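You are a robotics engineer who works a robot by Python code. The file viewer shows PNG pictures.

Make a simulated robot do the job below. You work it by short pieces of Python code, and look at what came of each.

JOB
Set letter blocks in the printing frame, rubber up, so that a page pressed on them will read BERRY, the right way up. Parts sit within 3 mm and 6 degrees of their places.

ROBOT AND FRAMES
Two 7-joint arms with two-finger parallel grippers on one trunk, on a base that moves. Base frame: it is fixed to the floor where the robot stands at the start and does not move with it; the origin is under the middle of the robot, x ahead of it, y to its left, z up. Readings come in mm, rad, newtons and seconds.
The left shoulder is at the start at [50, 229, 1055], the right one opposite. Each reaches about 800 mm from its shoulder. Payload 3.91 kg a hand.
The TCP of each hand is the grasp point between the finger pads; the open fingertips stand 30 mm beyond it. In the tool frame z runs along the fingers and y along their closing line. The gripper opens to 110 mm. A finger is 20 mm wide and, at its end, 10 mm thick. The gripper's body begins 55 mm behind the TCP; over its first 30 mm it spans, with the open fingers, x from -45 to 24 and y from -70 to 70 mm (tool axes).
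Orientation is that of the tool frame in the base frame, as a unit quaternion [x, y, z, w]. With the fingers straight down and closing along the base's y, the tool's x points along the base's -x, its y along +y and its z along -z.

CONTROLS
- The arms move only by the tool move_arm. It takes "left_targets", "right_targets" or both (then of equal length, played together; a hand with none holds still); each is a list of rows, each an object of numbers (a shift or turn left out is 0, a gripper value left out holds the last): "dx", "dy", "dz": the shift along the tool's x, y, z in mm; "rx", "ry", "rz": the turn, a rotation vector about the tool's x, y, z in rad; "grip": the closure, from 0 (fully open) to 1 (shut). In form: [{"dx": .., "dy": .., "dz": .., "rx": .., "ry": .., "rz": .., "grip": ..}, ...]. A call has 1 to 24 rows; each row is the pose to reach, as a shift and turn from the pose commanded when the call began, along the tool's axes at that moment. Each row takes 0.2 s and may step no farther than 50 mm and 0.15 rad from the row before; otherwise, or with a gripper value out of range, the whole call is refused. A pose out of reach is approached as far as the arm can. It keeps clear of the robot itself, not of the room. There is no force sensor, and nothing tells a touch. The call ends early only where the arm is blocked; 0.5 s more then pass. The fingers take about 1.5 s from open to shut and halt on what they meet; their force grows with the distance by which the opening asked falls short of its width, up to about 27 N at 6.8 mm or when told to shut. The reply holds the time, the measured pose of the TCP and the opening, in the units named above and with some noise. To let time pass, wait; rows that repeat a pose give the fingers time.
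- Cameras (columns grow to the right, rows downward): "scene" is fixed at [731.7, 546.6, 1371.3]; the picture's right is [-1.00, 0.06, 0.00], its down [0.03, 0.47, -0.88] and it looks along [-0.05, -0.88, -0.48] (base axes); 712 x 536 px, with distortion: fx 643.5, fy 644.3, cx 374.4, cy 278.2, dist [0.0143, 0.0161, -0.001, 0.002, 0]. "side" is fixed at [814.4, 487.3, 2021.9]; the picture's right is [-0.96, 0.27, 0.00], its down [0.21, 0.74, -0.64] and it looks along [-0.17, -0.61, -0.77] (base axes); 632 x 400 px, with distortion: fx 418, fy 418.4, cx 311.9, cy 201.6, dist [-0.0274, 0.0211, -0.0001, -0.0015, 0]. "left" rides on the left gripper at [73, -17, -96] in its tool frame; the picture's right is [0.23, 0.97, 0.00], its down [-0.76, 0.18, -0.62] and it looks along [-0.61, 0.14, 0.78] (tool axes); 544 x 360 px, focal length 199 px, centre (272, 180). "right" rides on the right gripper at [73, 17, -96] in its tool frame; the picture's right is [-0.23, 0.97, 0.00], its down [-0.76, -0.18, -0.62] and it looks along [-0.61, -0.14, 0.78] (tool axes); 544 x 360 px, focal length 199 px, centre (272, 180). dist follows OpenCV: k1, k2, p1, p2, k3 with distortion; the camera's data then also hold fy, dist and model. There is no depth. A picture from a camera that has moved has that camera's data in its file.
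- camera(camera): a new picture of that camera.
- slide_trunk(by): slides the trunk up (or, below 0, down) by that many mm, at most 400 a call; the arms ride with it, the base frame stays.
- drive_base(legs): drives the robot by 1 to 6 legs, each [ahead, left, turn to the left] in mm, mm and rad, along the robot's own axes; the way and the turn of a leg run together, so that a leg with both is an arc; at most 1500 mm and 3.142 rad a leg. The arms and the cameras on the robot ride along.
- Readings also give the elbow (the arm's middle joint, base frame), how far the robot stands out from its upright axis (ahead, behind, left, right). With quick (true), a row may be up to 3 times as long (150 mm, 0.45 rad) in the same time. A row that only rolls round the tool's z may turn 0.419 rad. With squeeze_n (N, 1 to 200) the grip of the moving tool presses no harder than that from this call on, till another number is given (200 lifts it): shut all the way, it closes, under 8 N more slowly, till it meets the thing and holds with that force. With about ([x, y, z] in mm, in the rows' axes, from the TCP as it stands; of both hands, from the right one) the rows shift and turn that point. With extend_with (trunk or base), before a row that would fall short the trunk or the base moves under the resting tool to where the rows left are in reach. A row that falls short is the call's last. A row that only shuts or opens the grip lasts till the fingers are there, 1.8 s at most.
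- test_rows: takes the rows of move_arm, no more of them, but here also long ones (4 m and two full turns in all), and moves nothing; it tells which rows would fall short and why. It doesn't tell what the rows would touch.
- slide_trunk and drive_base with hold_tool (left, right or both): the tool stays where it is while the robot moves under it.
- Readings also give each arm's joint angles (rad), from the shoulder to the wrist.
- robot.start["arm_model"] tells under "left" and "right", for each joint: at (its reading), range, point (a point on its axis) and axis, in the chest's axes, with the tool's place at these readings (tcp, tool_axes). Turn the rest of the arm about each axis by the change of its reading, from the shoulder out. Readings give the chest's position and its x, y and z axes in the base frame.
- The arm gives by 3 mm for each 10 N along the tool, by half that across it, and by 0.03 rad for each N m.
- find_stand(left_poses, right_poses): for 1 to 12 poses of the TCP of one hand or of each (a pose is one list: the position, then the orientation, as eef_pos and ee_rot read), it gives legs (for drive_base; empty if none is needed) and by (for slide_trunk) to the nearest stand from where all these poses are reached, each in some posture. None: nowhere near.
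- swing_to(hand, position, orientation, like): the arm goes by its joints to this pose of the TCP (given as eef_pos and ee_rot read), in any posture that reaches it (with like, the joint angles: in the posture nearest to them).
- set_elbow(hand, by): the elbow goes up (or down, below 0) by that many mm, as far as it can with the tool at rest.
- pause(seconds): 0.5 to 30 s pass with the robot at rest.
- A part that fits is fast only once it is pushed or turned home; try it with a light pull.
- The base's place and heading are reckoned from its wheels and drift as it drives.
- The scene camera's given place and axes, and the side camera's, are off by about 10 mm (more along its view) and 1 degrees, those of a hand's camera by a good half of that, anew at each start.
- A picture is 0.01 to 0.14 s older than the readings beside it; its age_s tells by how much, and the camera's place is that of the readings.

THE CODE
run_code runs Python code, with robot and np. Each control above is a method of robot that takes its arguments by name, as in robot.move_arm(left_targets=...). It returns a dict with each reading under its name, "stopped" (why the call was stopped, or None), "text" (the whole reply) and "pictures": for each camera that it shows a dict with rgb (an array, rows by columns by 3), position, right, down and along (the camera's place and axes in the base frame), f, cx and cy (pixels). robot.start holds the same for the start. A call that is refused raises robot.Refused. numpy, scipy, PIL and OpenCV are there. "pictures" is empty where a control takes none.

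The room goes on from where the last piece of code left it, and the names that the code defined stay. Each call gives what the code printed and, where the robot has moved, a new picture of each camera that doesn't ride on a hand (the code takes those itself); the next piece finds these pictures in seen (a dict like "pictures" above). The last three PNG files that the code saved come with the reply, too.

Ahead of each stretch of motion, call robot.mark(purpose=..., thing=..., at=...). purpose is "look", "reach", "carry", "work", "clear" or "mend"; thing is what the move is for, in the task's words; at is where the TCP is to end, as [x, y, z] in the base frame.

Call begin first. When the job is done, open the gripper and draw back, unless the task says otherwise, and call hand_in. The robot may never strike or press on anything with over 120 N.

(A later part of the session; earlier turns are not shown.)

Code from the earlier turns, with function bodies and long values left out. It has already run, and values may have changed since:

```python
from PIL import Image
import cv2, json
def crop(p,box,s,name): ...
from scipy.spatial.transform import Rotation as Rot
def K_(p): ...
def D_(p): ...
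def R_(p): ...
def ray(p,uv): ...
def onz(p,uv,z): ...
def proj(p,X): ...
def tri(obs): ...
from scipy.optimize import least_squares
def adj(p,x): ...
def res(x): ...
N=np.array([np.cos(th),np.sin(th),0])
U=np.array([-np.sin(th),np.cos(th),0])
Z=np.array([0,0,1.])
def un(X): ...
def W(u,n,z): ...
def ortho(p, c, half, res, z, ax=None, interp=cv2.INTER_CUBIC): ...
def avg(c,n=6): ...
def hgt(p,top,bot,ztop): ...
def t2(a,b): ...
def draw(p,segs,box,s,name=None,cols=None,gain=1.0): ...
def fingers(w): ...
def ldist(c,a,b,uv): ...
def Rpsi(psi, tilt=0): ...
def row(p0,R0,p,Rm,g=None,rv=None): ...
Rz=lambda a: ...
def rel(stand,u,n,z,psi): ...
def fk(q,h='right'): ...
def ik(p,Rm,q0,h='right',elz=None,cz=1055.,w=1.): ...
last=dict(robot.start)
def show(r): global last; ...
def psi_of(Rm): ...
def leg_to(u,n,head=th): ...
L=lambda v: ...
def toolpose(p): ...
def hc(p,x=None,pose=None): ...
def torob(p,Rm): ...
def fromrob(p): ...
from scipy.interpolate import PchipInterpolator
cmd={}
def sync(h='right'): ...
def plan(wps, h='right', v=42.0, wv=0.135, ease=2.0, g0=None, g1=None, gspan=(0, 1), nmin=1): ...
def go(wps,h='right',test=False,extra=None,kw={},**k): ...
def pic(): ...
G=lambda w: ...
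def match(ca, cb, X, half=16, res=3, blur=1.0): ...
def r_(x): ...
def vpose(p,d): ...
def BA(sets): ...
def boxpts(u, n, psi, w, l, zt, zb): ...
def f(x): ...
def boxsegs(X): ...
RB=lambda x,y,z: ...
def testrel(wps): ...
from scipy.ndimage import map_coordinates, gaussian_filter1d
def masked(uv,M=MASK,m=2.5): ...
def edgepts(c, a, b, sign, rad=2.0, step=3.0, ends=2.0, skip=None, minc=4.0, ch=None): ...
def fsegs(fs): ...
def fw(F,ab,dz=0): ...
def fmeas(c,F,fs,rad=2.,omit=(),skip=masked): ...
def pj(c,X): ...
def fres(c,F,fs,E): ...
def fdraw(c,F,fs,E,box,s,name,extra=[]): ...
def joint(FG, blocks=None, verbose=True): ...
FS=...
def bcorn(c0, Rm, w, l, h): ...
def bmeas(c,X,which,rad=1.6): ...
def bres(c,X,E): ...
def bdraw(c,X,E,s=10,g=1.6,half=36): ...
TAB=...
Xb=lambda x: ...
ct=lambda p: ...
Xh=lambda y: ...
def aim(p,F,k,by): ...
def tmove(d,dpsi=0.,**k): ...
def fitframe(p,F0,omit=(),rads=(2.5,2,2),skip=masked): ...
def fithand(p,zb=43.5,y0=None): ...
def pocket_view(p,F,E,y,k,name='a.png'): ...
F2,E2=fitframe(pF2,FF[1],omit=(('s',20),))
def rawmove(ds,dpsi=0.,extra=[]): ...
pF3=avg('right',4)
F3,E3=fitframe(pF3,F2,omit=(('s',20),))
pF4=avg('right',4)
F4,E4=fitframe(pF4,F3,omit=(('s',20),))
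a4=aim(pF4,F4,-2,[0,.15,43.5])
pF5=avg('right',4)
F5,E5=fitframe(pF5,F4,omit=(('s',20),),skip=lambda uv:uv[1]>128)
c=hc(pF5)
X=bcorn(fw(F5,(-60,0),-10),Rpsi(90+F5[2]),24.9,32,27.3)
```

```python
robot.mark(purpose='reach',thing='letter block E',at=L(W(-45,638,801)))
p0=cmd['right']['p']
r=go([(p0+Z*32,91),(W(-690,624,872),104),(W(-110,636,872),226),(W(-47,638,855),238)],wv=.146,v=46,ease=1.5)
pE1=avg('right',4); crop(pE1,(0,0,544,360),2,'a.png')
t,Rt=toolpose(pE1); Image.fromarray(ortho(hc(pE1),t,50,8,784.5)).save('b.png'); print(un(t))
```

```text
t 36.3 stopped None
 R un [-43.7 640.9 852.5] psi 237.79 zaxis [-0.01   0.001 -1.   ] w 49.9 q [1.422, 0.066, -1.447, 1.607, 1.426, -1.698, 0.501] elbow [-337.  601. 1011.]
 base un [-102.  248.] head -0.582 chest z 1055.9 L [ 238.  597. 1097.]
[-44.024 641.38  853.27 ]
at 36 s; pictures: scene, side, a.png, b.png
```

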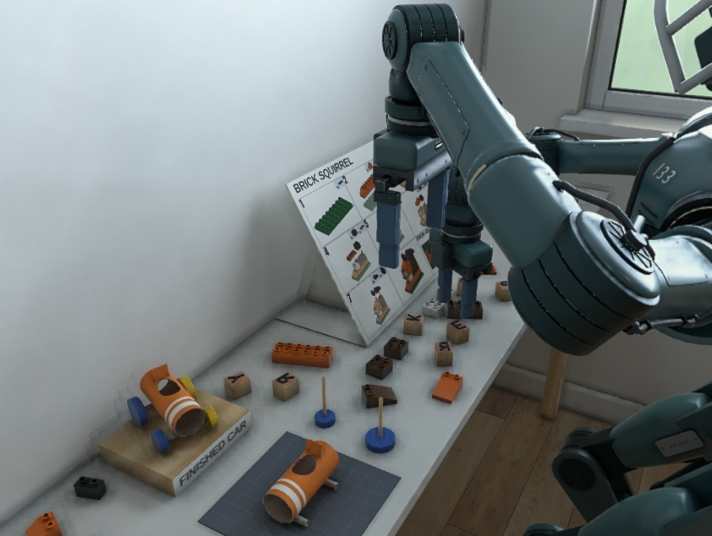

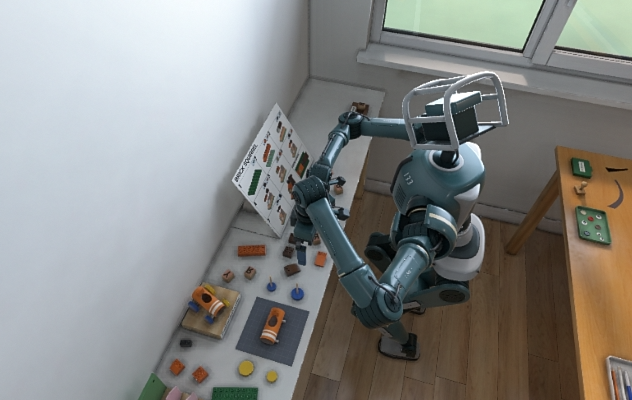

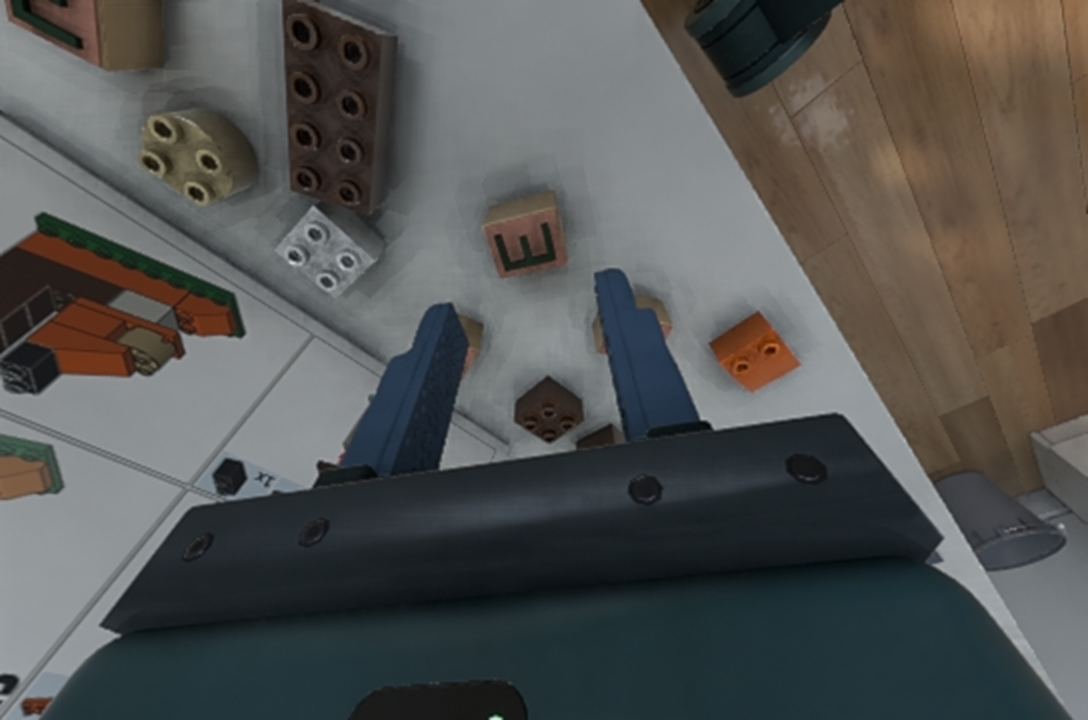

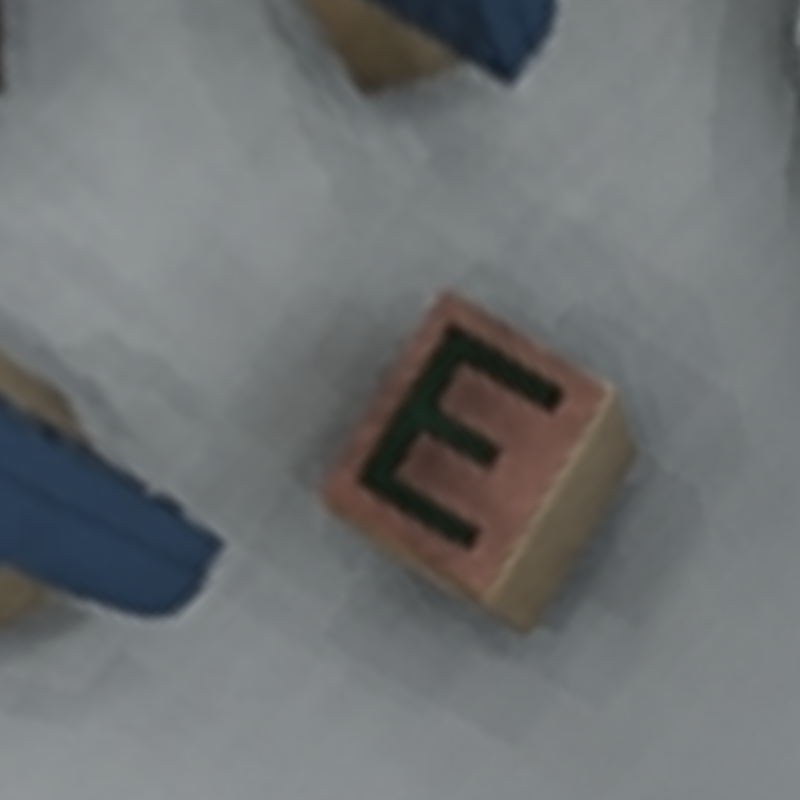

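```python
DIM=(24.75,32.0,27.5)
def fittable(p,x0,zt=757.,which=TAB,name='a.png',rads=(3,2,1.6,1.6)):
    c=hc(p); x=np.array(list(x0)+[zt],float); Xt=lambda x:bcorn(W(x[0],x[1],x[3]),Rpsi(x[2]),*DIM)
    for rad in rads:
        E=bmeas(c,Xt(x),which,rad)
        s=least_squares(lambda x:np.r_[bres(c,Xt(x),E)/.6,(x[3]-zt)/.6],x,loss='soft_l1'); x=s.x
    print('on table',x,round(np.std(s.fun),2),len(s.fun)); Image.fromarray(bdraw(c,Xt(x),E,10)).save(name); return x
xE=fittable(pE1,(-52.5,635.6,238))
t,Rt=toolpose(pE1); print(un(t),un(Rt[:,2]),psi_of(Rt))
```

```text
on table [-51.542 635.872 239.185 756.347] 0.43 71
[-44.024 641.38  853.27 ] [-0.008  0.    -1.   ] 237.65794340105998
at 36 s; pictures: a.png
```

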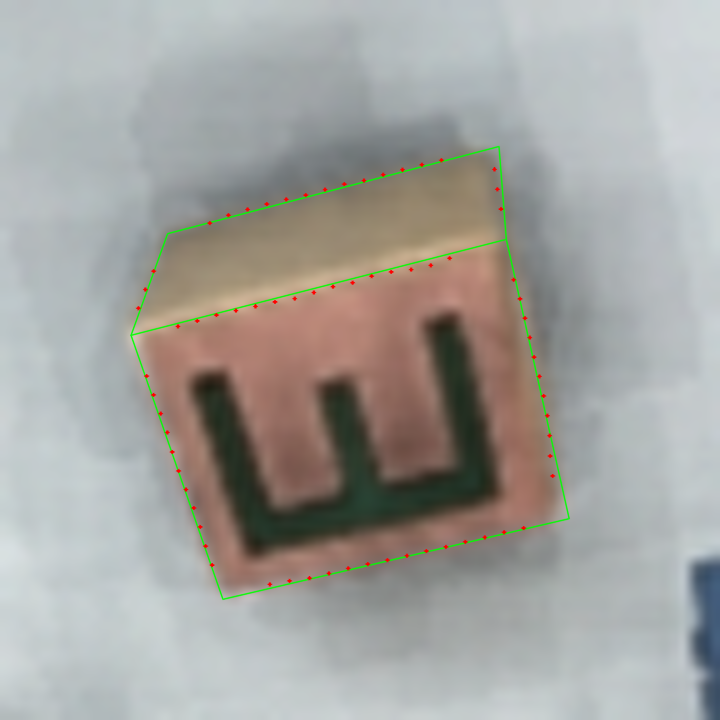

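```python
def plan(wps,h='right',v=42.,wv=.135,ease=2.,g0=None,g1=None,gspan=(0,1),nmin=1):
    c=cmd[h]; Q=np.array([np.r_[c['p'],c['psi'],c['tilt']]]+[np.r_[w[0],w[1],w[2] if len(w)>2 else 0] for w in wps])
    def cost(D): return np.maximum(np.linalg.norm(D[:,:3],axis=1)/v,np.radians(np.linalg.norm(D[:,3:],axis=1))/wv)
    s=np.r_[0,np.cumsum(cost(np.diff(Q,axis=0))+1e-6)]
    F=PchipInterpolator(s,Q); ss=np.linspace(0,s[-1],600); D=F(ss); a=np.r_[0,np.cumsum(cost(np.diff(D,axis=0))+1e-9)]
    n=max(nmin,1); spd=lambda n:np.minimum(1,np.minimum(np.arange(n)+1,(n-np.arange(n))*.8)/(ease+.5))
    while spd(n).sum()<a[-1]: n+=1
    sp=spd(n); T=F(np.interp(np.cumsum(sp)/sp.sum()*a[-1],a,ss)); T[-1]=Q[-1]
    R0=c.get('dR',np.eye(3))@Rpsi(c['psi'],c['tilt']); rows=[]; prev=np.zeros(3)
    for i,t in enumerate(T):
        rv=Rot.from_matrix(R0.T@Rpsi(t[3],t[4])).as_rotvec(); an=np.linalg.norm(rv)
        if an>1e-6:
            alt=rv*(1-2*np.pi/an)
            if np.linalg.norm(alt-prev)<np.linalg.norm(rv-prev): rv=alt
        prev=rv; g=None
        if g1 is not None:
            f=np.clip(((i+1)/n-gspan[0])/(gspan[1]-gspan[0]),0,1); g=g1 if g0 is None else g0+(g1-g0)*f
        rows.append(row(c['p'],R0,t[:3],None,g,rv))
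    return rows,Q[-1]
def resync(p,k=.7):
    # take the picture's tool pose as the present pose; mend a share k of the lean on the next move
    t,Rt=toolpose(p); Rm=Rot.from_quat(last['right_ee_rot']).as_matrix(); c=cmd['right']
    z=(Rt[:,2]+Rm[:,2])/2; ps=psi_of(Rt); ps=c['psi']+(ps-c['psi']+180)%360-180
    cmd['right']=dict(p=t,psi=ps,tilt=c['tilt'],dR=Rot.from_rotvec(k*np.cross(Rpsi(ps,c['tilt'])[:,2],z)).as_matrix())
resync(pE1)
tg=W(xE[0],xE[1],800.3); robot.mark(purpose='reach',thing='letter block E',at=L(tg))
r=go([(tg+Z*22,xE[2]),(tg,xE[2])],v=20,nmin=4,extra=[{},{'grip':G(22)}])
pE2=avg('right',4); t,Rt=toolpose(pE2); print(un(t),psi_of(Rt),un(Rt[:,2]))
zbE=(t[2]+r['right_eef_pos'][2])/2-756.8; yE,E=fithand(pE2,zbE); Image.fromarray(bdraw(ct(pE2),Xh(yE),E,10)).save('a.png')
```

```text
t 38.3 stopped None
 R un [-53.4 634.8 800.5] psi 239.32 zaxis [ 0.003  0.003 -1.   ] w 31.2 q [1.34, 0.108, -1.531, 1.644, 1.339, -1.599, 0.478] elbow [-350.  597.  988.]
 base un [-101.  248.] head -0.582 chest z 1055.6 L [ 238.  597. 1097.]
[-51.715 634.905 800.505] 239.26426257675587 [ 0.006  0.006 -1.   ]
in hand [-1.113  0.117 43.702  0.    -0.005 24.846 32.129 27.462] 0.45
at 38 s; pictures: scene, side, a.png
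```

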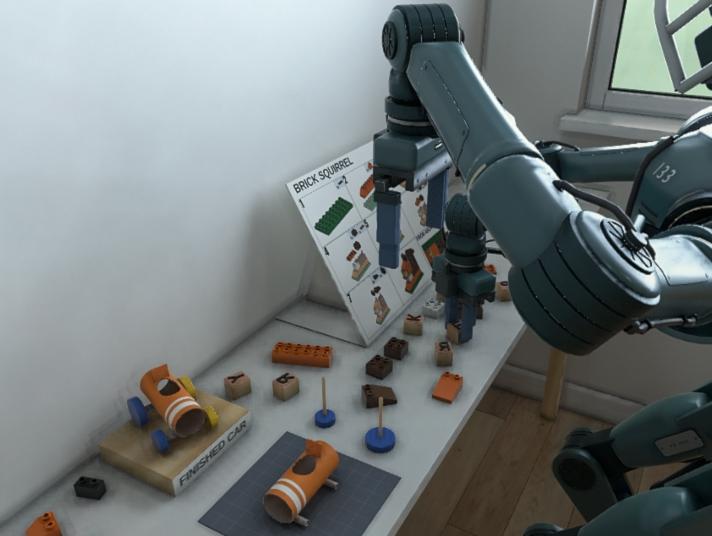

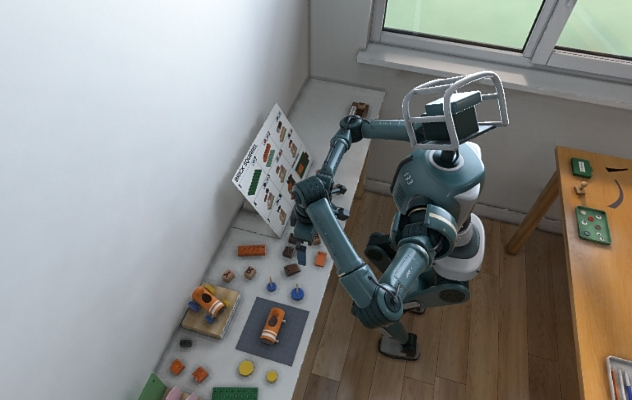

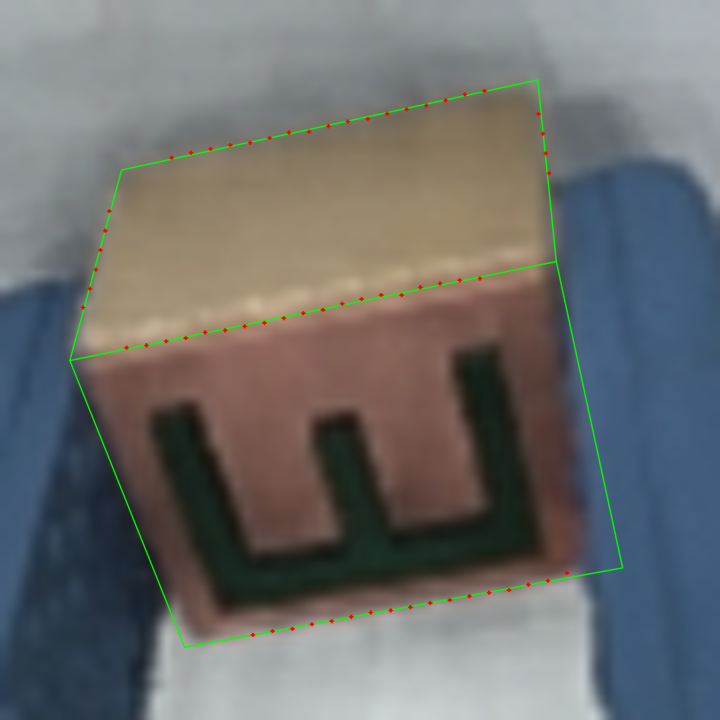

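```python
FR=np.array([-695.9,622.5,-1.07,775.6])
tg=fw(FR,(-30+1.1,0),33.7); robot.mark(purpose='carry',thing='letter block E',at=L(tg))
p0=cmd['right']['p']
r=go([(p0+Z*36,237),(W(-110,634,868),226),(tg+U*55+Z*56,98),(tg+Z*33,88.93)],wv=.147,v=46,ease=1.5)
def look(k,y,F0,omit):
    p=avg('right',4); t,Rt=toolpose(p); print('tool',un(t),round(psi_of(Rt),2),un(Rt[:,2]))
    F,E=fitframe(p,F0,omit=omit); a=aim(p,F,k,y); print('aim',a); return p,F,E,a
om=(('s',20),-2)
p,F,E,a=look(-1,yE,FR,om); y,_=fithand(p,zbE,yE); pocket_view(p,F,E,y,-1); pE3=p
```

```text
t 43.0 stopped None
 R un [-726.1  623.9  842.8] psi 89.12 zaxis [ 0.004  0.005 -1.   ] w 31.2 q [1.143, 1.48, -1.173, 1.276, 1.546, -1.531, 1.361] elbow [-642.  337. 1045.]
 base un [-102.  248.] head -0.582 chest z 1055.7 L [ 238.  597. 1097.]
tool [-728.009  624.042  841.921] 89.02 [ 0.002  0.003 -1.   ]
frame [-695.531  622.003   -1.083  776.602] rms 0.17 287
aim (array([ 3.429, -2.929, 21.614]), np.float64(-0.10444938607406584))
in hand [-2.079 -0.029 43.702 -0.     0.011 27.473 31.751 27.956] 0.45
at 43 s; pictures: scene, side, a.png
```

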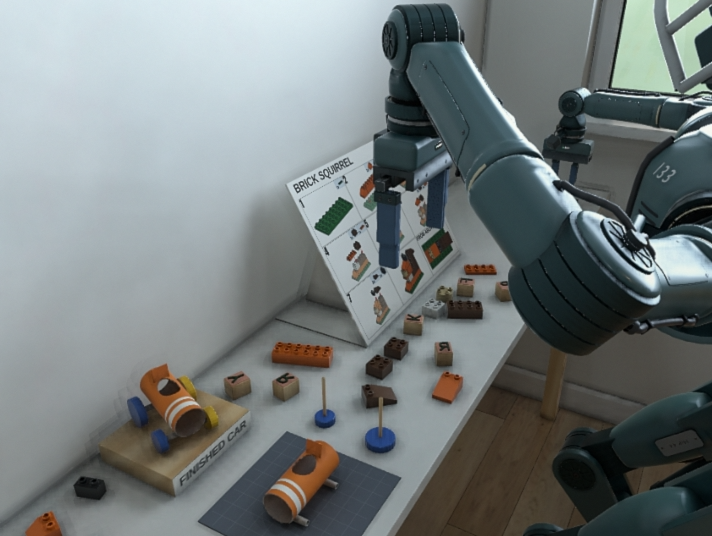

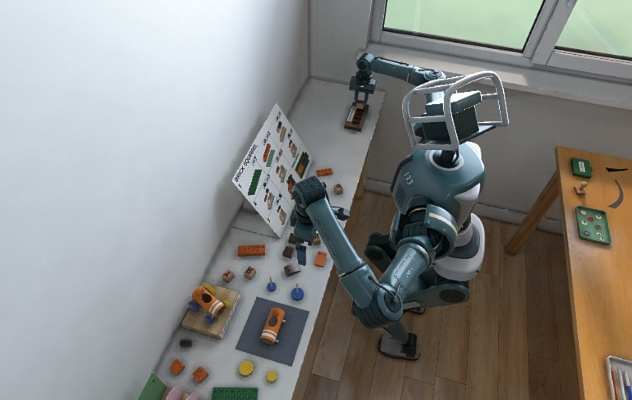

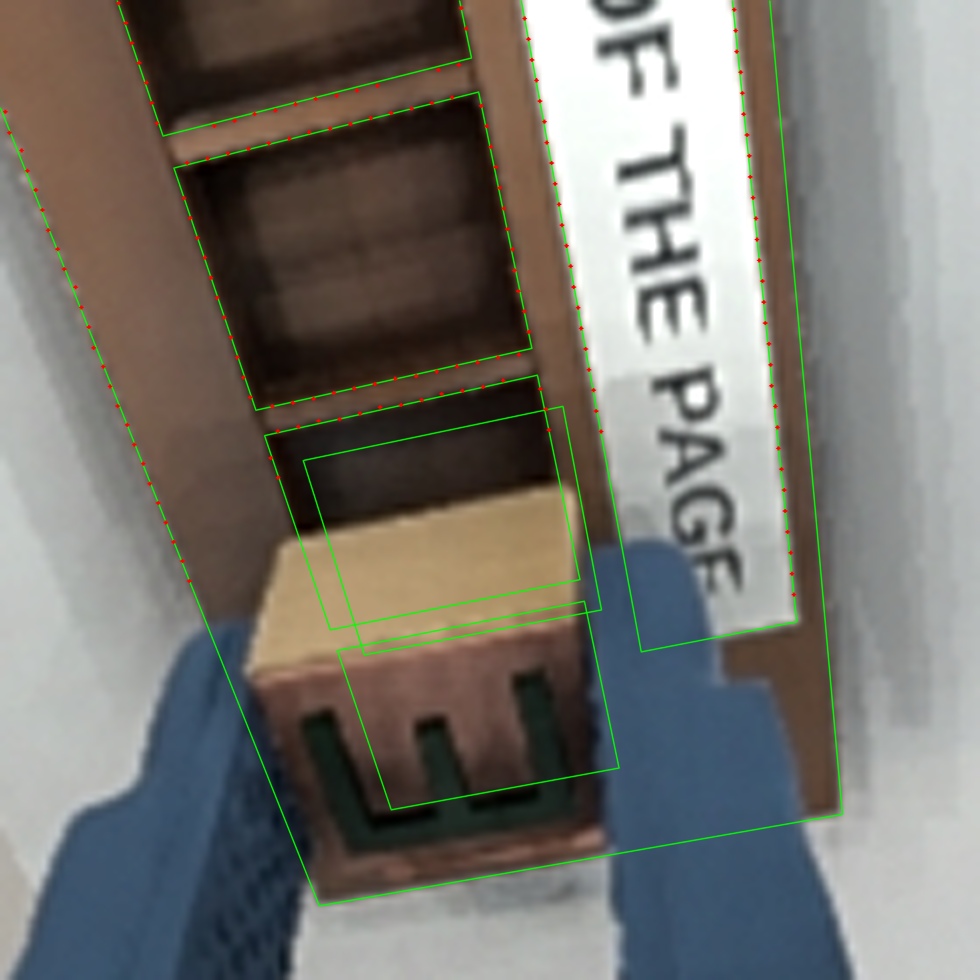

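```python
yE[0]=-1.0
r=tmove([3.3,-2.9,18.5],-.1,v=12,nmin=3,extra=[{}])
p,F,E,a=look(-1,yE,F,om); pocket_view(p,F,E,yE,-1)
```

```text
t 44.0 stopped None
 R un [-723.3  622.3  824.8] psi 89.12 zaxis [ 0.003  0.004 -1.   ] w 31.2 q [1.101, 1.492, -1.194, 1.304, 1.564, -1.471, 1.375] elbow [-642.  332. 1042.]
 base un [-101.  248.] head -0.582 chest z 1055.7 L [ 238.  597. 1097.]
tool [-724.607  621.47   822.855] 89.07 [ 0.002  0.005 -1.   ]
frame [-696.684  623.197   -1.126  775.964] rms 0.18 287
aim (array([-1.155,  0.818,  3.19 ]), np.float64(-0.19242764985516203))
at 44 s; pictures: scene, side, a.png
```

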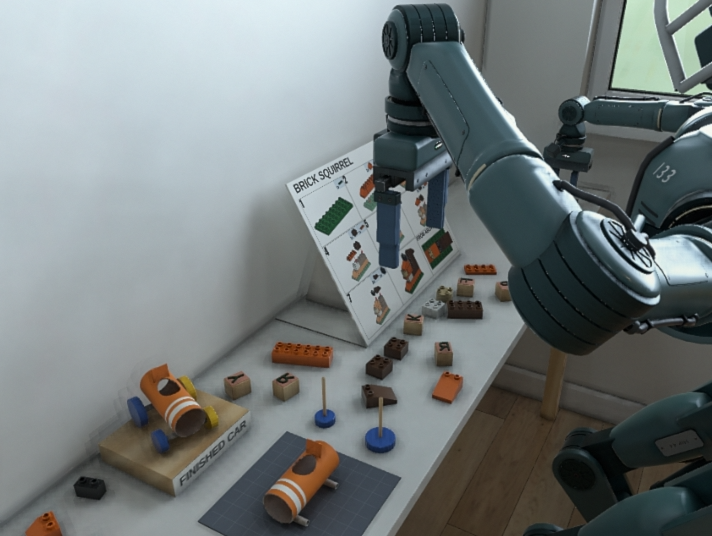

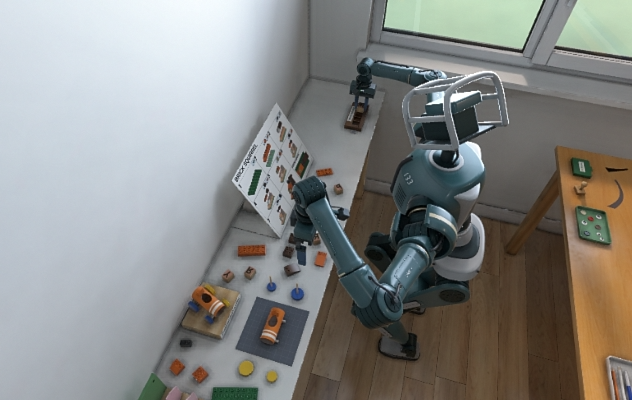

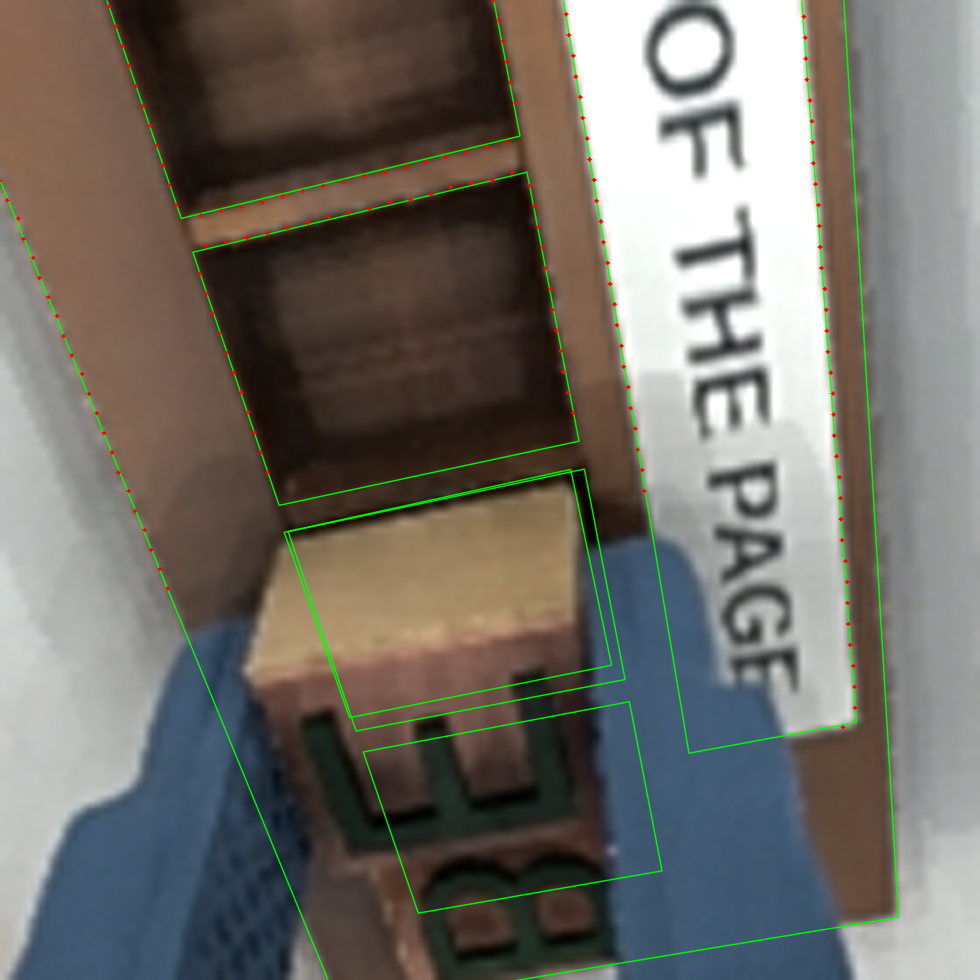

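```python
def insert(k,y,F,a,omit,name):
    (dx,dy,dz),dp=a
    rawmove([(dx,dy,.15*dz),(dx,dy,.6*dz),(dx,dy,dz+1.5),(dx,dy,dz+4.5)],dp)
    p,F,E,a=look(k,y,F,omit)
    if a[0][2]>-2.5:
        draw(hc(p),[],(220,100,320,200),9,'b.png',gain=2.2); print('NOT IN'); return p,F,a,False
    (dx,dy,dz),dp=a; d=10.8+dz
    rawmove([(.4*dx,.4*dy,.6*d),(.4*dx,.4*dy,d)],extra=[{}])
    p,F,E,a=look(k,y,F,omit)
    if a[0][2]>-9:
        draw(hc(p),[],(220,100,320,200),9,'b.png',gain=2.2); print('NOT DOWN'); return p,F,a,False
    robot.mark(purpose='clear',thing=name,at=L(cmd['right']['p']+Z*60))
    show(robot.move_arm(right_targets=[{'grip':G(50)}]))
    q=avg('right',4); Image.fromarray(np.hstack([draw(hc(u),[],(220,110,320,215),7,None,gain=2.2) for u in(p,q)])).save('b.png')
    return q,F,a,True
pE5,F,a,ok=insert(-1,yE,F,a,om,'letter block E')
```

```text
t 45.0 stopped None
 R un [-724.7  621.2  818.2] psi 89.06 zaxis [-0.     0.004 -1.   ] w 31.2 q [1.091, 1.485, -1.197, 1.29, 1.564, -1.456, 1.37] elbow [-642.  334. 1038.]
 base un [-101.  248.] head -0.582 chest z 1056.3 L [ 238.  597. 1098.]
tool [-725.027  621.429  818.229] 89.04 [-0.001  0.003 -1.   ]
frame [-695.854  622.433   -1.106  776.336] rms 0.19 291
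aim (array([ 0.233,  0.193, -1.807]), np.float64(-0.14153322069854823))
NOT IN
at 45 s; pictures: scene, side, b.png
```

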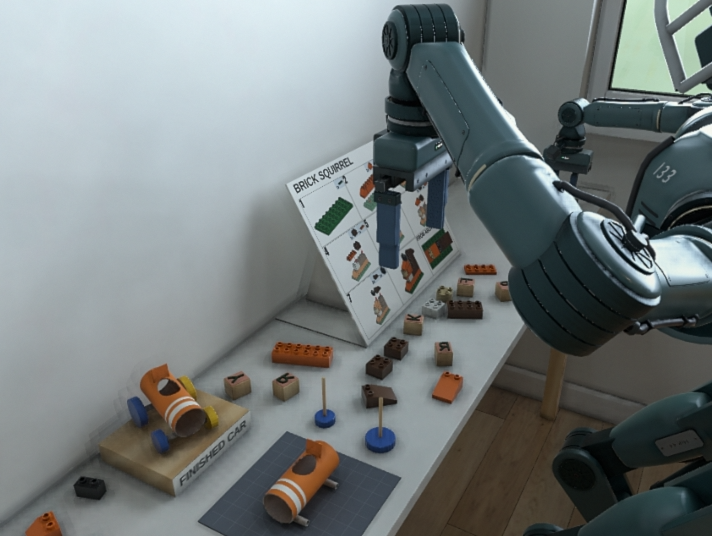

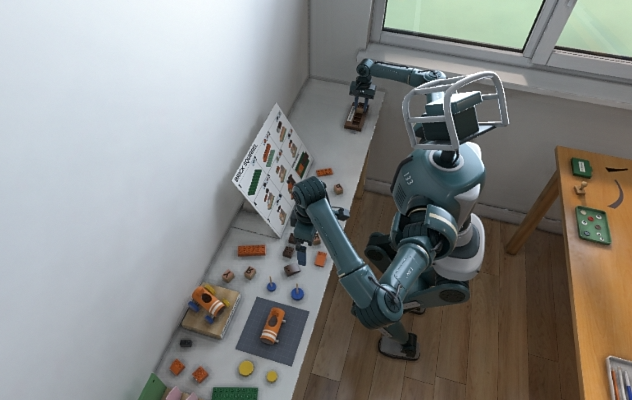

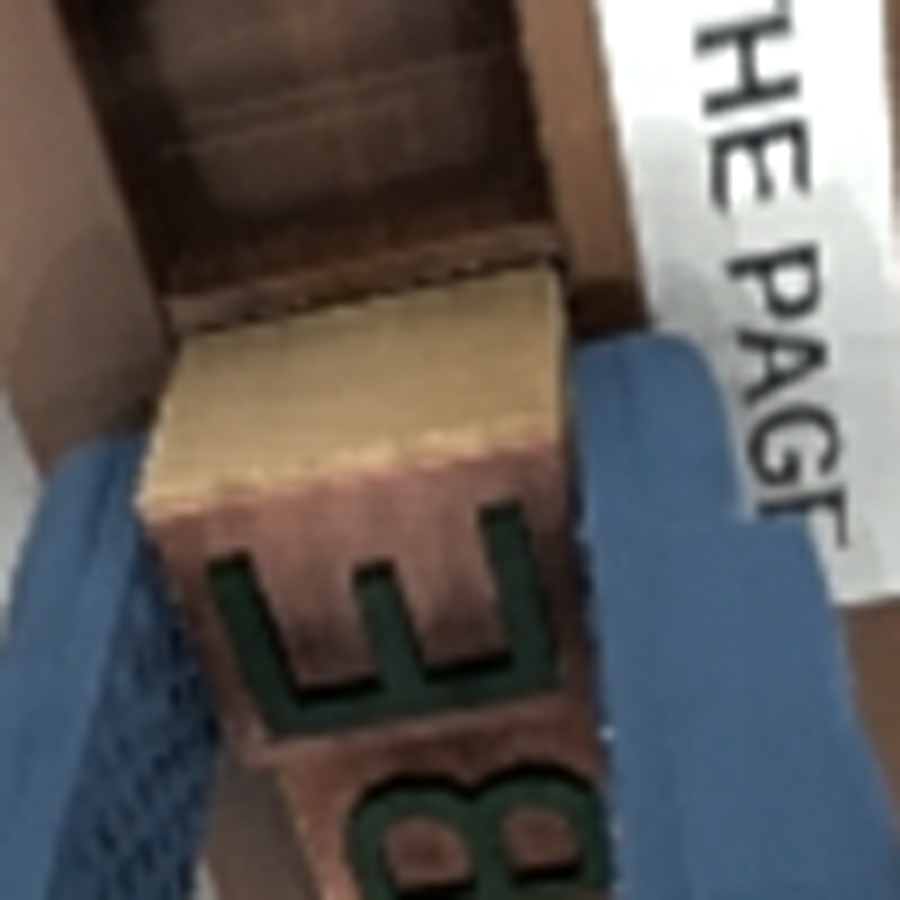

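```python
p,F,E,a=look(-1,yE,F,om)
Image.fromarray(np.hstack([draw(hc(u),[],(230,120,295,205),8,None,gain=2.2) for u in(pE3,p)])).save('b.png')
def shift(pa,pb,box):
    A=pa['rgb'][box[1]:box[3],box[0]:box[2]].astype(np.float32).mean(2); B=pb['rgb'][box[1]-4:box[3]+4,box[0]-4:box[2]+4].astype(np.float32).mean(2)
    A=cv2.resize(A,None,fx=8,fy=8,interpolation=cv2.INTER_CUBIC);B=cv2.resize(B,None,fx=8,fy=8,interpolation=cv2.INTER_CUBIC)
    m=cv2.matchTemplate(B,A,cv2.TM_CCOEFF_NORMED); _,mx,_,(j,i)=cv2.minMaxLoc(m); return j/8-4,i/8-4,round(mx,2)
print('letter',shift(pE3,p,(242,158,282,176)),'near edge',shift(pE3,p,(242,146,280,158)))
```

```text
tool [-725.027  621.429  818.229] 89.04 [-0.001  0.003 -1.   ]
frame [-695.855  622.434   -1.106  776.331] rms 0.19 291
aim (array([ 0.231,  0.194, -1.802]), np.float64(-0.14132963130167298))
letter (0.0, 0.0, 1.0) near edge (0.125, 0.25, 0.96)
at 45 s; pictures: b.png
```

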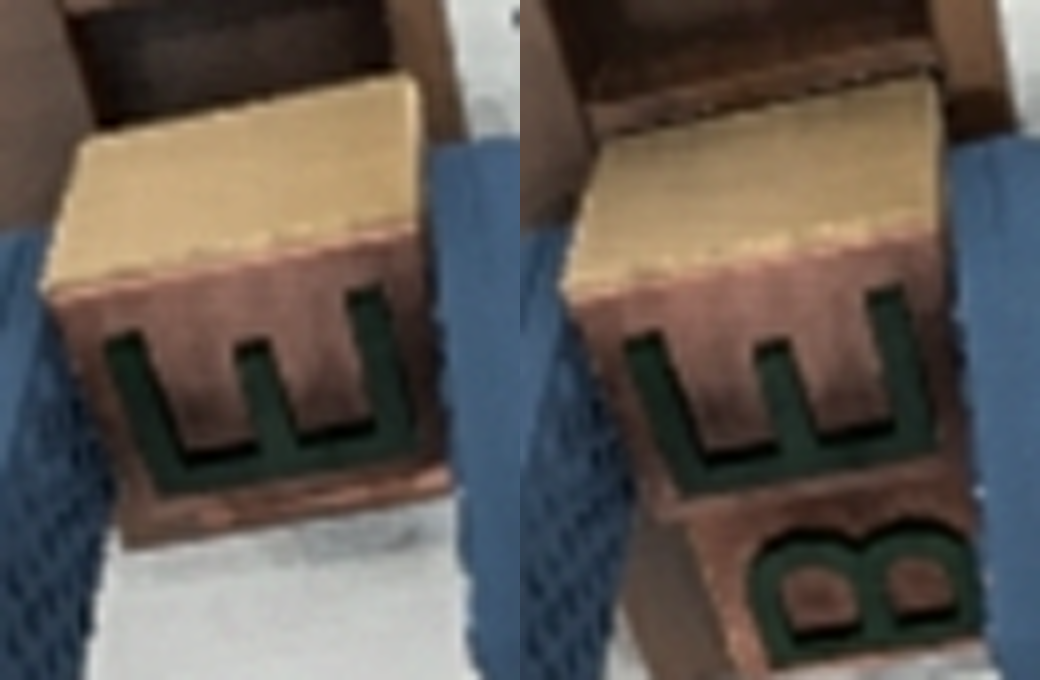

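```python
rawmove([(.25,.1,1.5),(.25,.1,3)],extra=[{}])
p,F,E,a=look(-1,yE,F,om); print('letter',shift(pE3,p,(242,158,282,176)))
draw(hc(p),[],(220,100,320,200),9,'b.png',gain=2.2)
```

```text
t 45.8 stopped None
 R un [-724.3  621.1  811.3] psi 89.06 zaxis [ 0.004  0.005 -1.   ] w 31.2 q [1.08, 1.482, -1.204, 1.286, 1.569, -1.438, 1.368] elbow [-643.  336. 1038.]
 base un [-102.  248.] head -0.582 chest z 1055.6 L [ 239.  597. 1097.]
tool [-724.83   619.341  810.033] 88.98 [ 0.005  0.002 -1.   ]
frame [-695.658  623.167   -0.911  777.007] rms 0.36 92
aim (array([  0.082,   3.192, -10.674]), np.float64(0.10827943193366707))
letter (0.0, 0.0, 0.99)
at 46 s; pictures: scene, side, b.png
```

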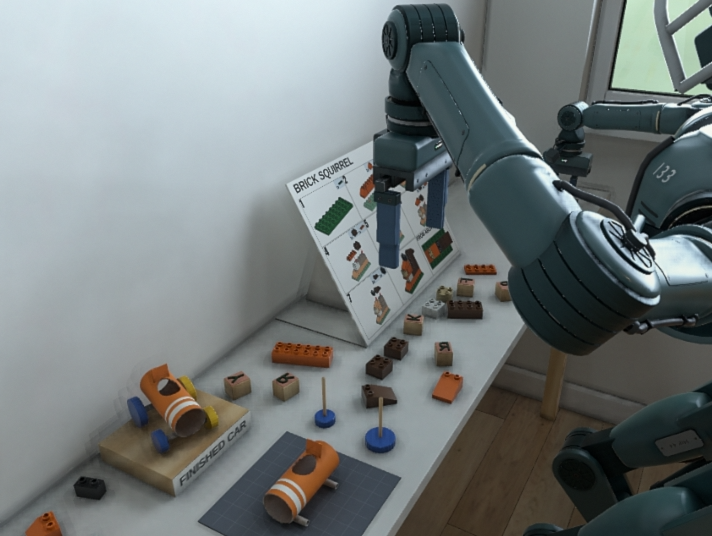

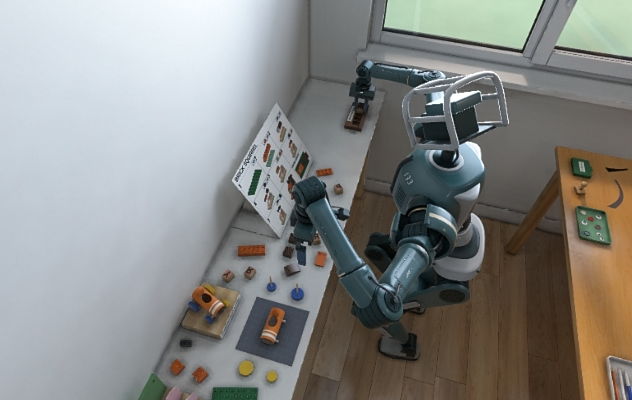

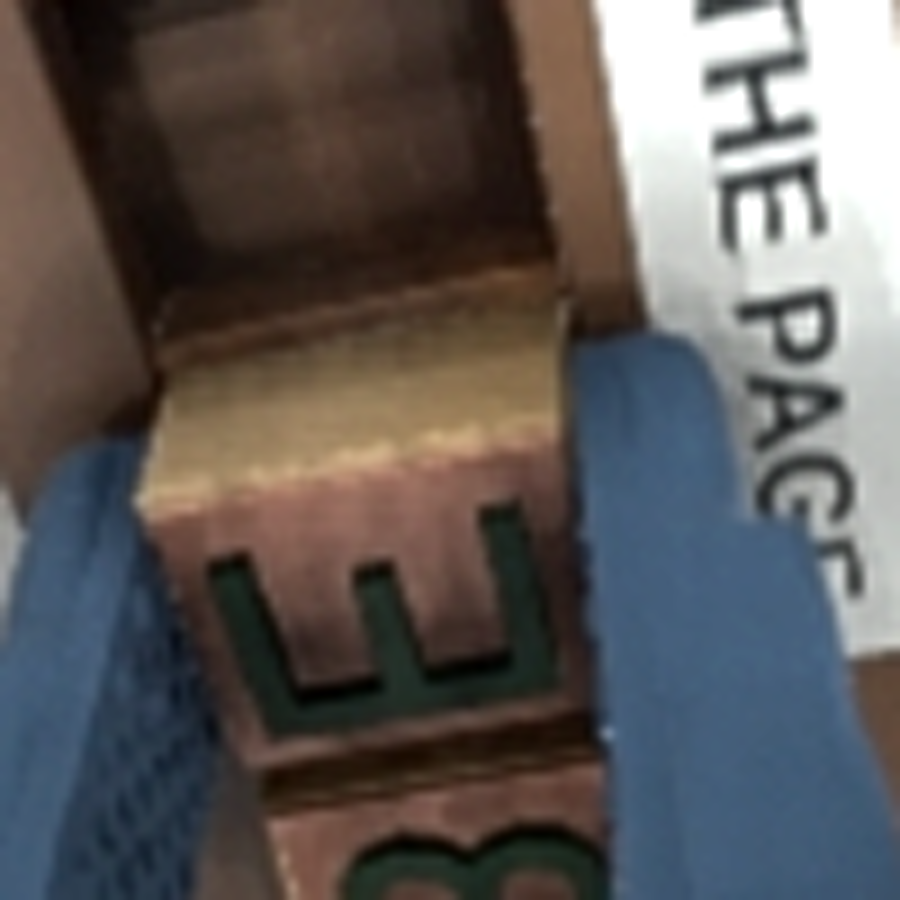

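```python
def fscore(c,F,g,omit,skip):
    S=[s for i,s in enumerate(fsegs(FS)) if s[3] not in omit and ('s',i) not in omit]; tot=0
    if not hasattr(fscore,'k') or fscore.k!=(id(c),omit):
        A=[];B=[];sg=[]
        for a,b,s_,k in S:
            a=np.array(a,float);b=np.array(b,float); n=max(2,int(np.linalg.norm(b-a)/4)); d=(b-a)/np.linalg.norm(b-a); lf=np.array([d[1],-d[0]])
            for t in np.linspace(.1,.9,n): A.append(a+(b-a)*t+lf*.9); B.append(a+(b-a)*t-lf*.9); sg.append(s_)
        fscore.k=(id(c),omit); fscore.A=np.array(A); fscore.B=np.array(B); fscore.sg=np.array(sg); fscore.ok=None
    def P_(ab): return pj(c,W(F[0],F[1],F[3])+(np.outer(ab[:,0],U)+np.outer(ab[:,1],N))@Rz(np.radians(F[2])).T)
    a,b=P_(fscore.A),P_(fscore.B)
    if fscore.ok is None: fscore.ok=np.array([8<u[0]<536 and 8<u[1]<352 and not skip(u) for u in a])
    ok=fscore.ok; f=lambda u:map_coordinates(g,(u[ok]-.5).T[::-1],order=1,mode='nearest')
    return np.mean(np.clip((f(a)-f(b))*fscore.sg[ok],-.6,.6))
def coarse(p,F0,omit,skip=masked,span=4,step=.8):
    c=hc(p); g=np.log(c['rgb'].astype(float).mean(2)+8); fscore.k=None; fscore(c,F0,g,omit,skip)
    best=max((fscore(c,np.array(F0)+[du,dn,0,dz],g,omit,skip),du,dn,dz) for du in np.arange(-span,span+.1,step) for dn in np.arange(-span,span+.1,step) for dz in(-2,0,2))
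    return np.array(F0)+[best[1],best[2],0,best[3]],best[0]
def look(k,y,F0,omit,span=4):
    p=avg('right',4); t,Rt=toolpose(p); print('tool',un(t),round(psi_of(Rt),2),un(Rt[:,2]))
    F0,sc_=coarse(p,F0,omit,span=span); F,E=fitframe(p,F0,omit=omit); a=aim(p,F,k,y); print('aim',a,'score',round(sc_,2)); return p,F,E,a
p,F,E,a=look(-1,yE,FR,om); pocket_view(p,F,E,yE,-1)
```

```text
tool [-724.83   619.341  810.033] 88.98 [ 0.005  0.002 -1.   ]
frame [-695.624  620.11    -1.17   775.933] rms 0.19 299
aim (array([ 0.057, -0.003, -9.606]), np.float64(-0.15085687073650433)) score 0.52
at 46 s; pictures: a.png
```

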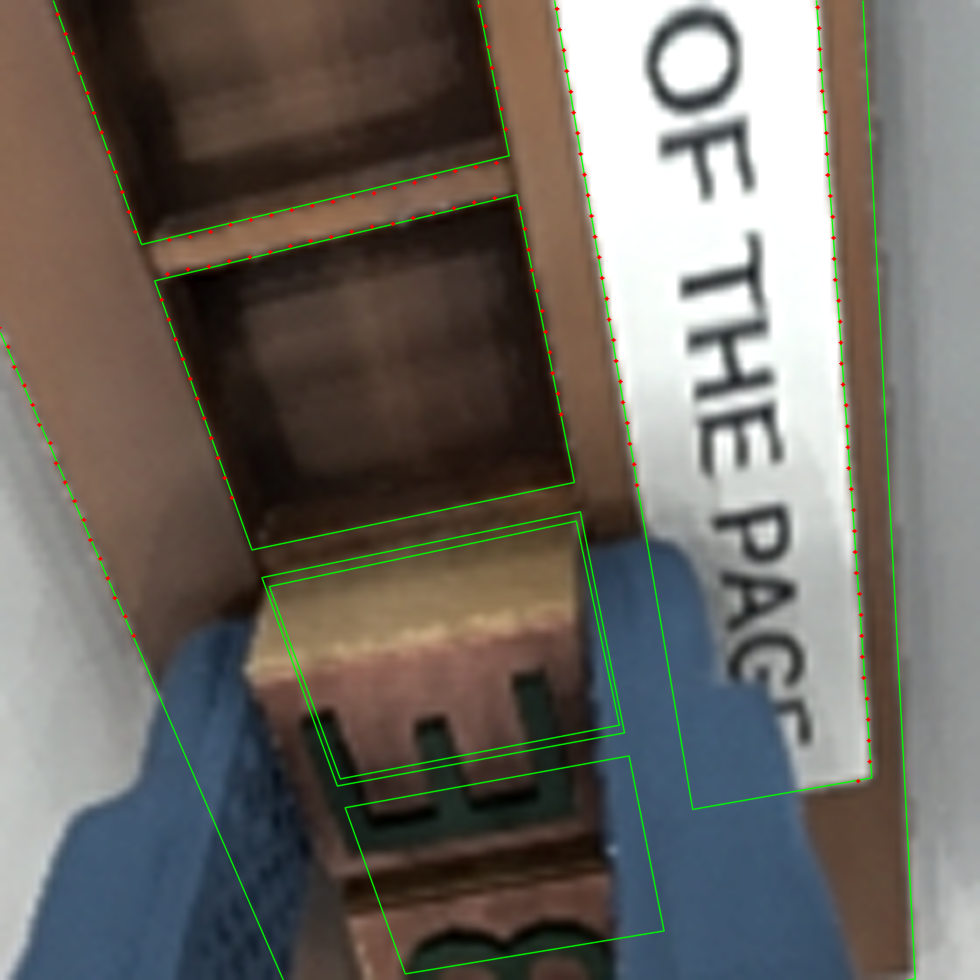

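```python
robot.mark(purpose='clear',thing='letter block E',at=L(cmd['right']['p']+Z*40))
show(robot.move_arm(right_targets=[{'grip':G(50)}]))
pE5=avg('right',4); draw(hc(pE5),[],(220,110,320,215),8,'b.png',gain=2.2)
resync(pE5,0.)
robot.mark(purpose='reach',thing='letter block R (first)',at=L(W(20,633,801)))
p0=cmd['right']['p']
r=go([(p0+Z*34,91),(W(-660,624,872),102),(W(-45,633,872),202),(W(19,632,853),211.5)],wv=.146,v=46,ease=1.5,extra=[{}])
pR1=avg('right',4); t,Rt=toolpose(pR1); print(un(t))
Image.fromarray(ortho(hc(pR1),t,50,8,784.5)).save('c.png'); crop(pR1,(0,0,544,360),2,'a.png')
```

```text
t 46.3 stopped None
 R un [-724.8  622.   810.9] psi 89.06 zaxis [ 0.004  0.002 -1.   ] w 50.1 q [1.079, 1.482, -1.204, 1.286, 1.569, -1.438, 1.368] elbow [-641.  334. 1045.]
 base un [-102.  248.] head -0.582 chest z 1055.7 L [ 239.  597. 1097.]
t 50.6 stopped None
 R un [ 19.6 636.9 854.9] psi 211.35 zaxis [-0.002  0.001 -1.   ] w 50.1 q [1.408, -0.138, -1.44, 1.4, 1.384, -1.695, 0.955] elbow [-278.  598. 1012.]
 base un [-102.  248.] head -0.582 chest z 1057.9 L [ 239.  597. 1097.]
[ 19.769 637.179 853.854]
at 51 s; pictures: scene, side, b.png, c.png, a.png
```

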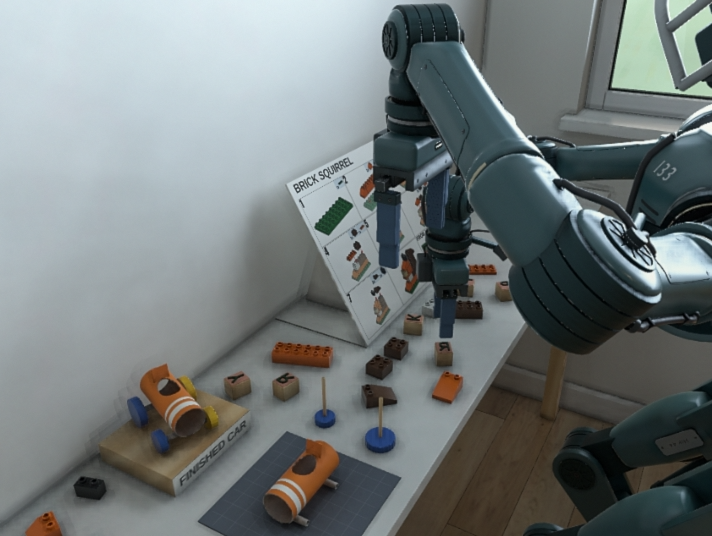

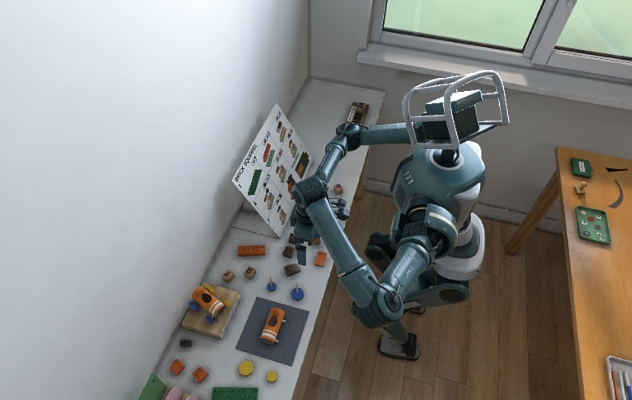

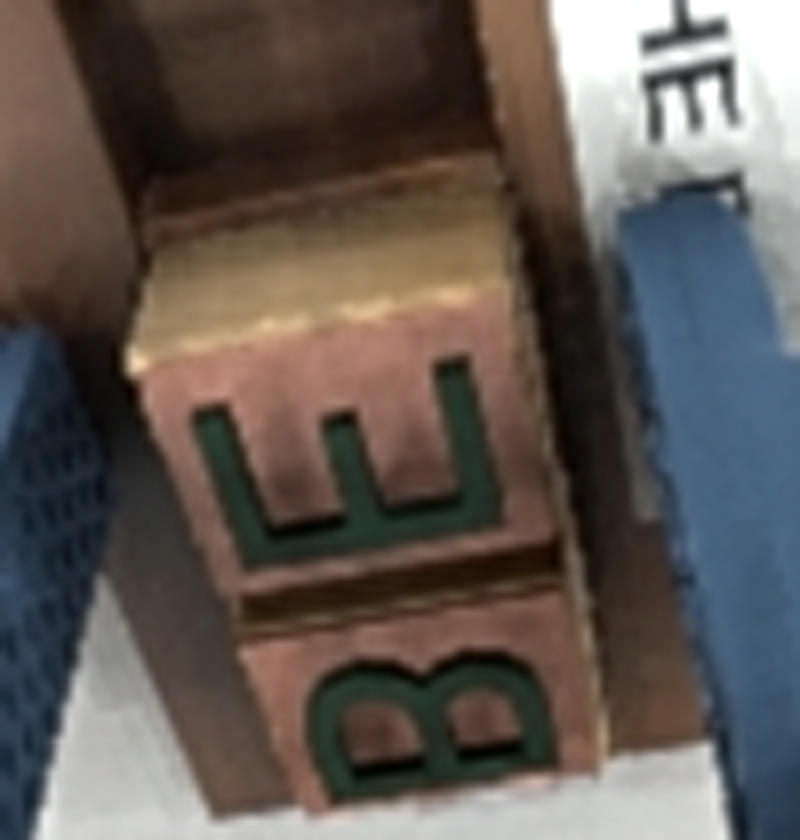

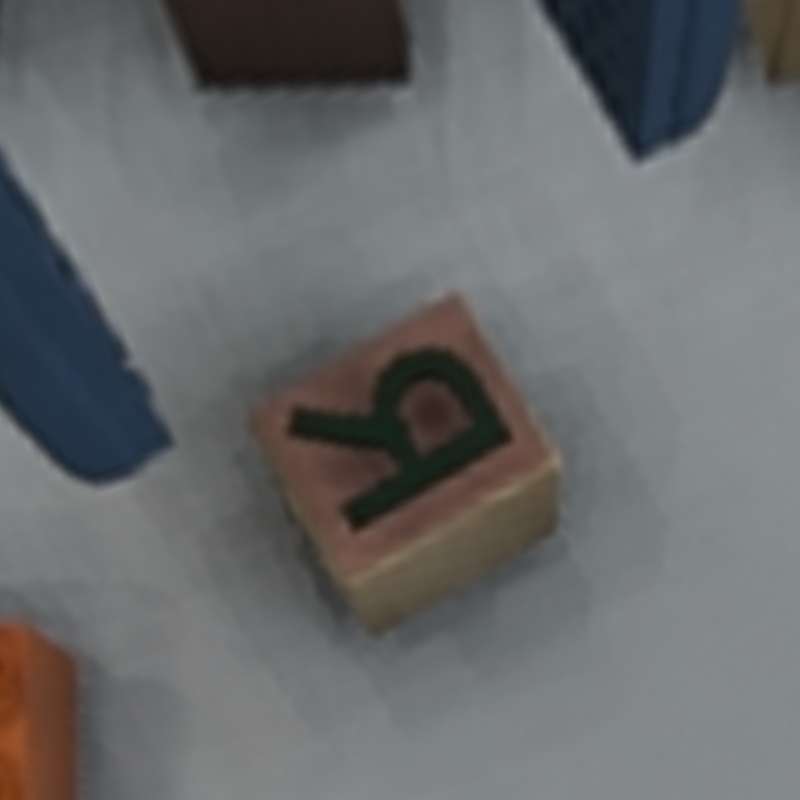

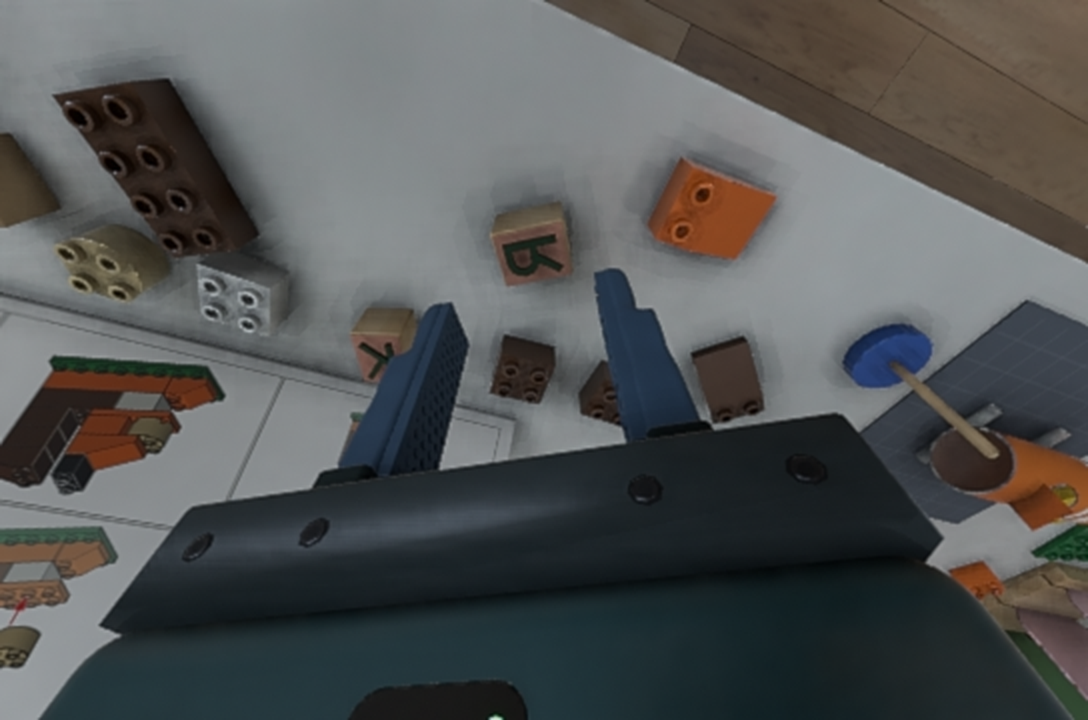

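```python
xR=fittable(pR1,(19.4,632,210.5),name='c.png')
resync(pR1,.3)
tg=W(xR[0],xR[1],800.5); robot.mark(purpose='reach',thing='letter block R (first)',at=L(tg))
r=go([(tg+Z*22,xR[2]),(tg,xR[2])],v=20,nmin=4,extra=[{},{'grip':G(22)}])
pR2=avg('right',4); t,Rt=toolpose(pR2); print(un(t),psi_of(Rt),un(Rt[:,2]))
zbR=(t[2]+r['right_eef_pos'][2])/2-756.8; yR,E=fithand(pR2,zbR); Image.fromarray(bdraw(ct(pR2),Xh(yR),E,10)).save('a.png')
```

```text
on table [ 20.13  633.52  210.597 755.11 ] 0.48 68
t 52.6 stopped None
 R un [ 19.4 630.8 804.2] psi 210.67 zaxis [ 0.003  0.001 -1.   ] w 30.8 q [1.346, -0.127, -1.524, 1.403, 1.337, -1.606, 0.972] elbow [-278.  592.  987.]
 base un [-102.  248.] head -0.582 chest z 1054.8 L [ 239.  597. 1097.]
[ 19.642 631.357 803.019] 210.63344869603085 [ 0.  0. -1.]
in hand [ -2.287 -25.802  46.81   -0.      0.002  25.094 -18.599  27.476] 0.62
at 53 s; pictures: scene, side, c.png, a.png
```

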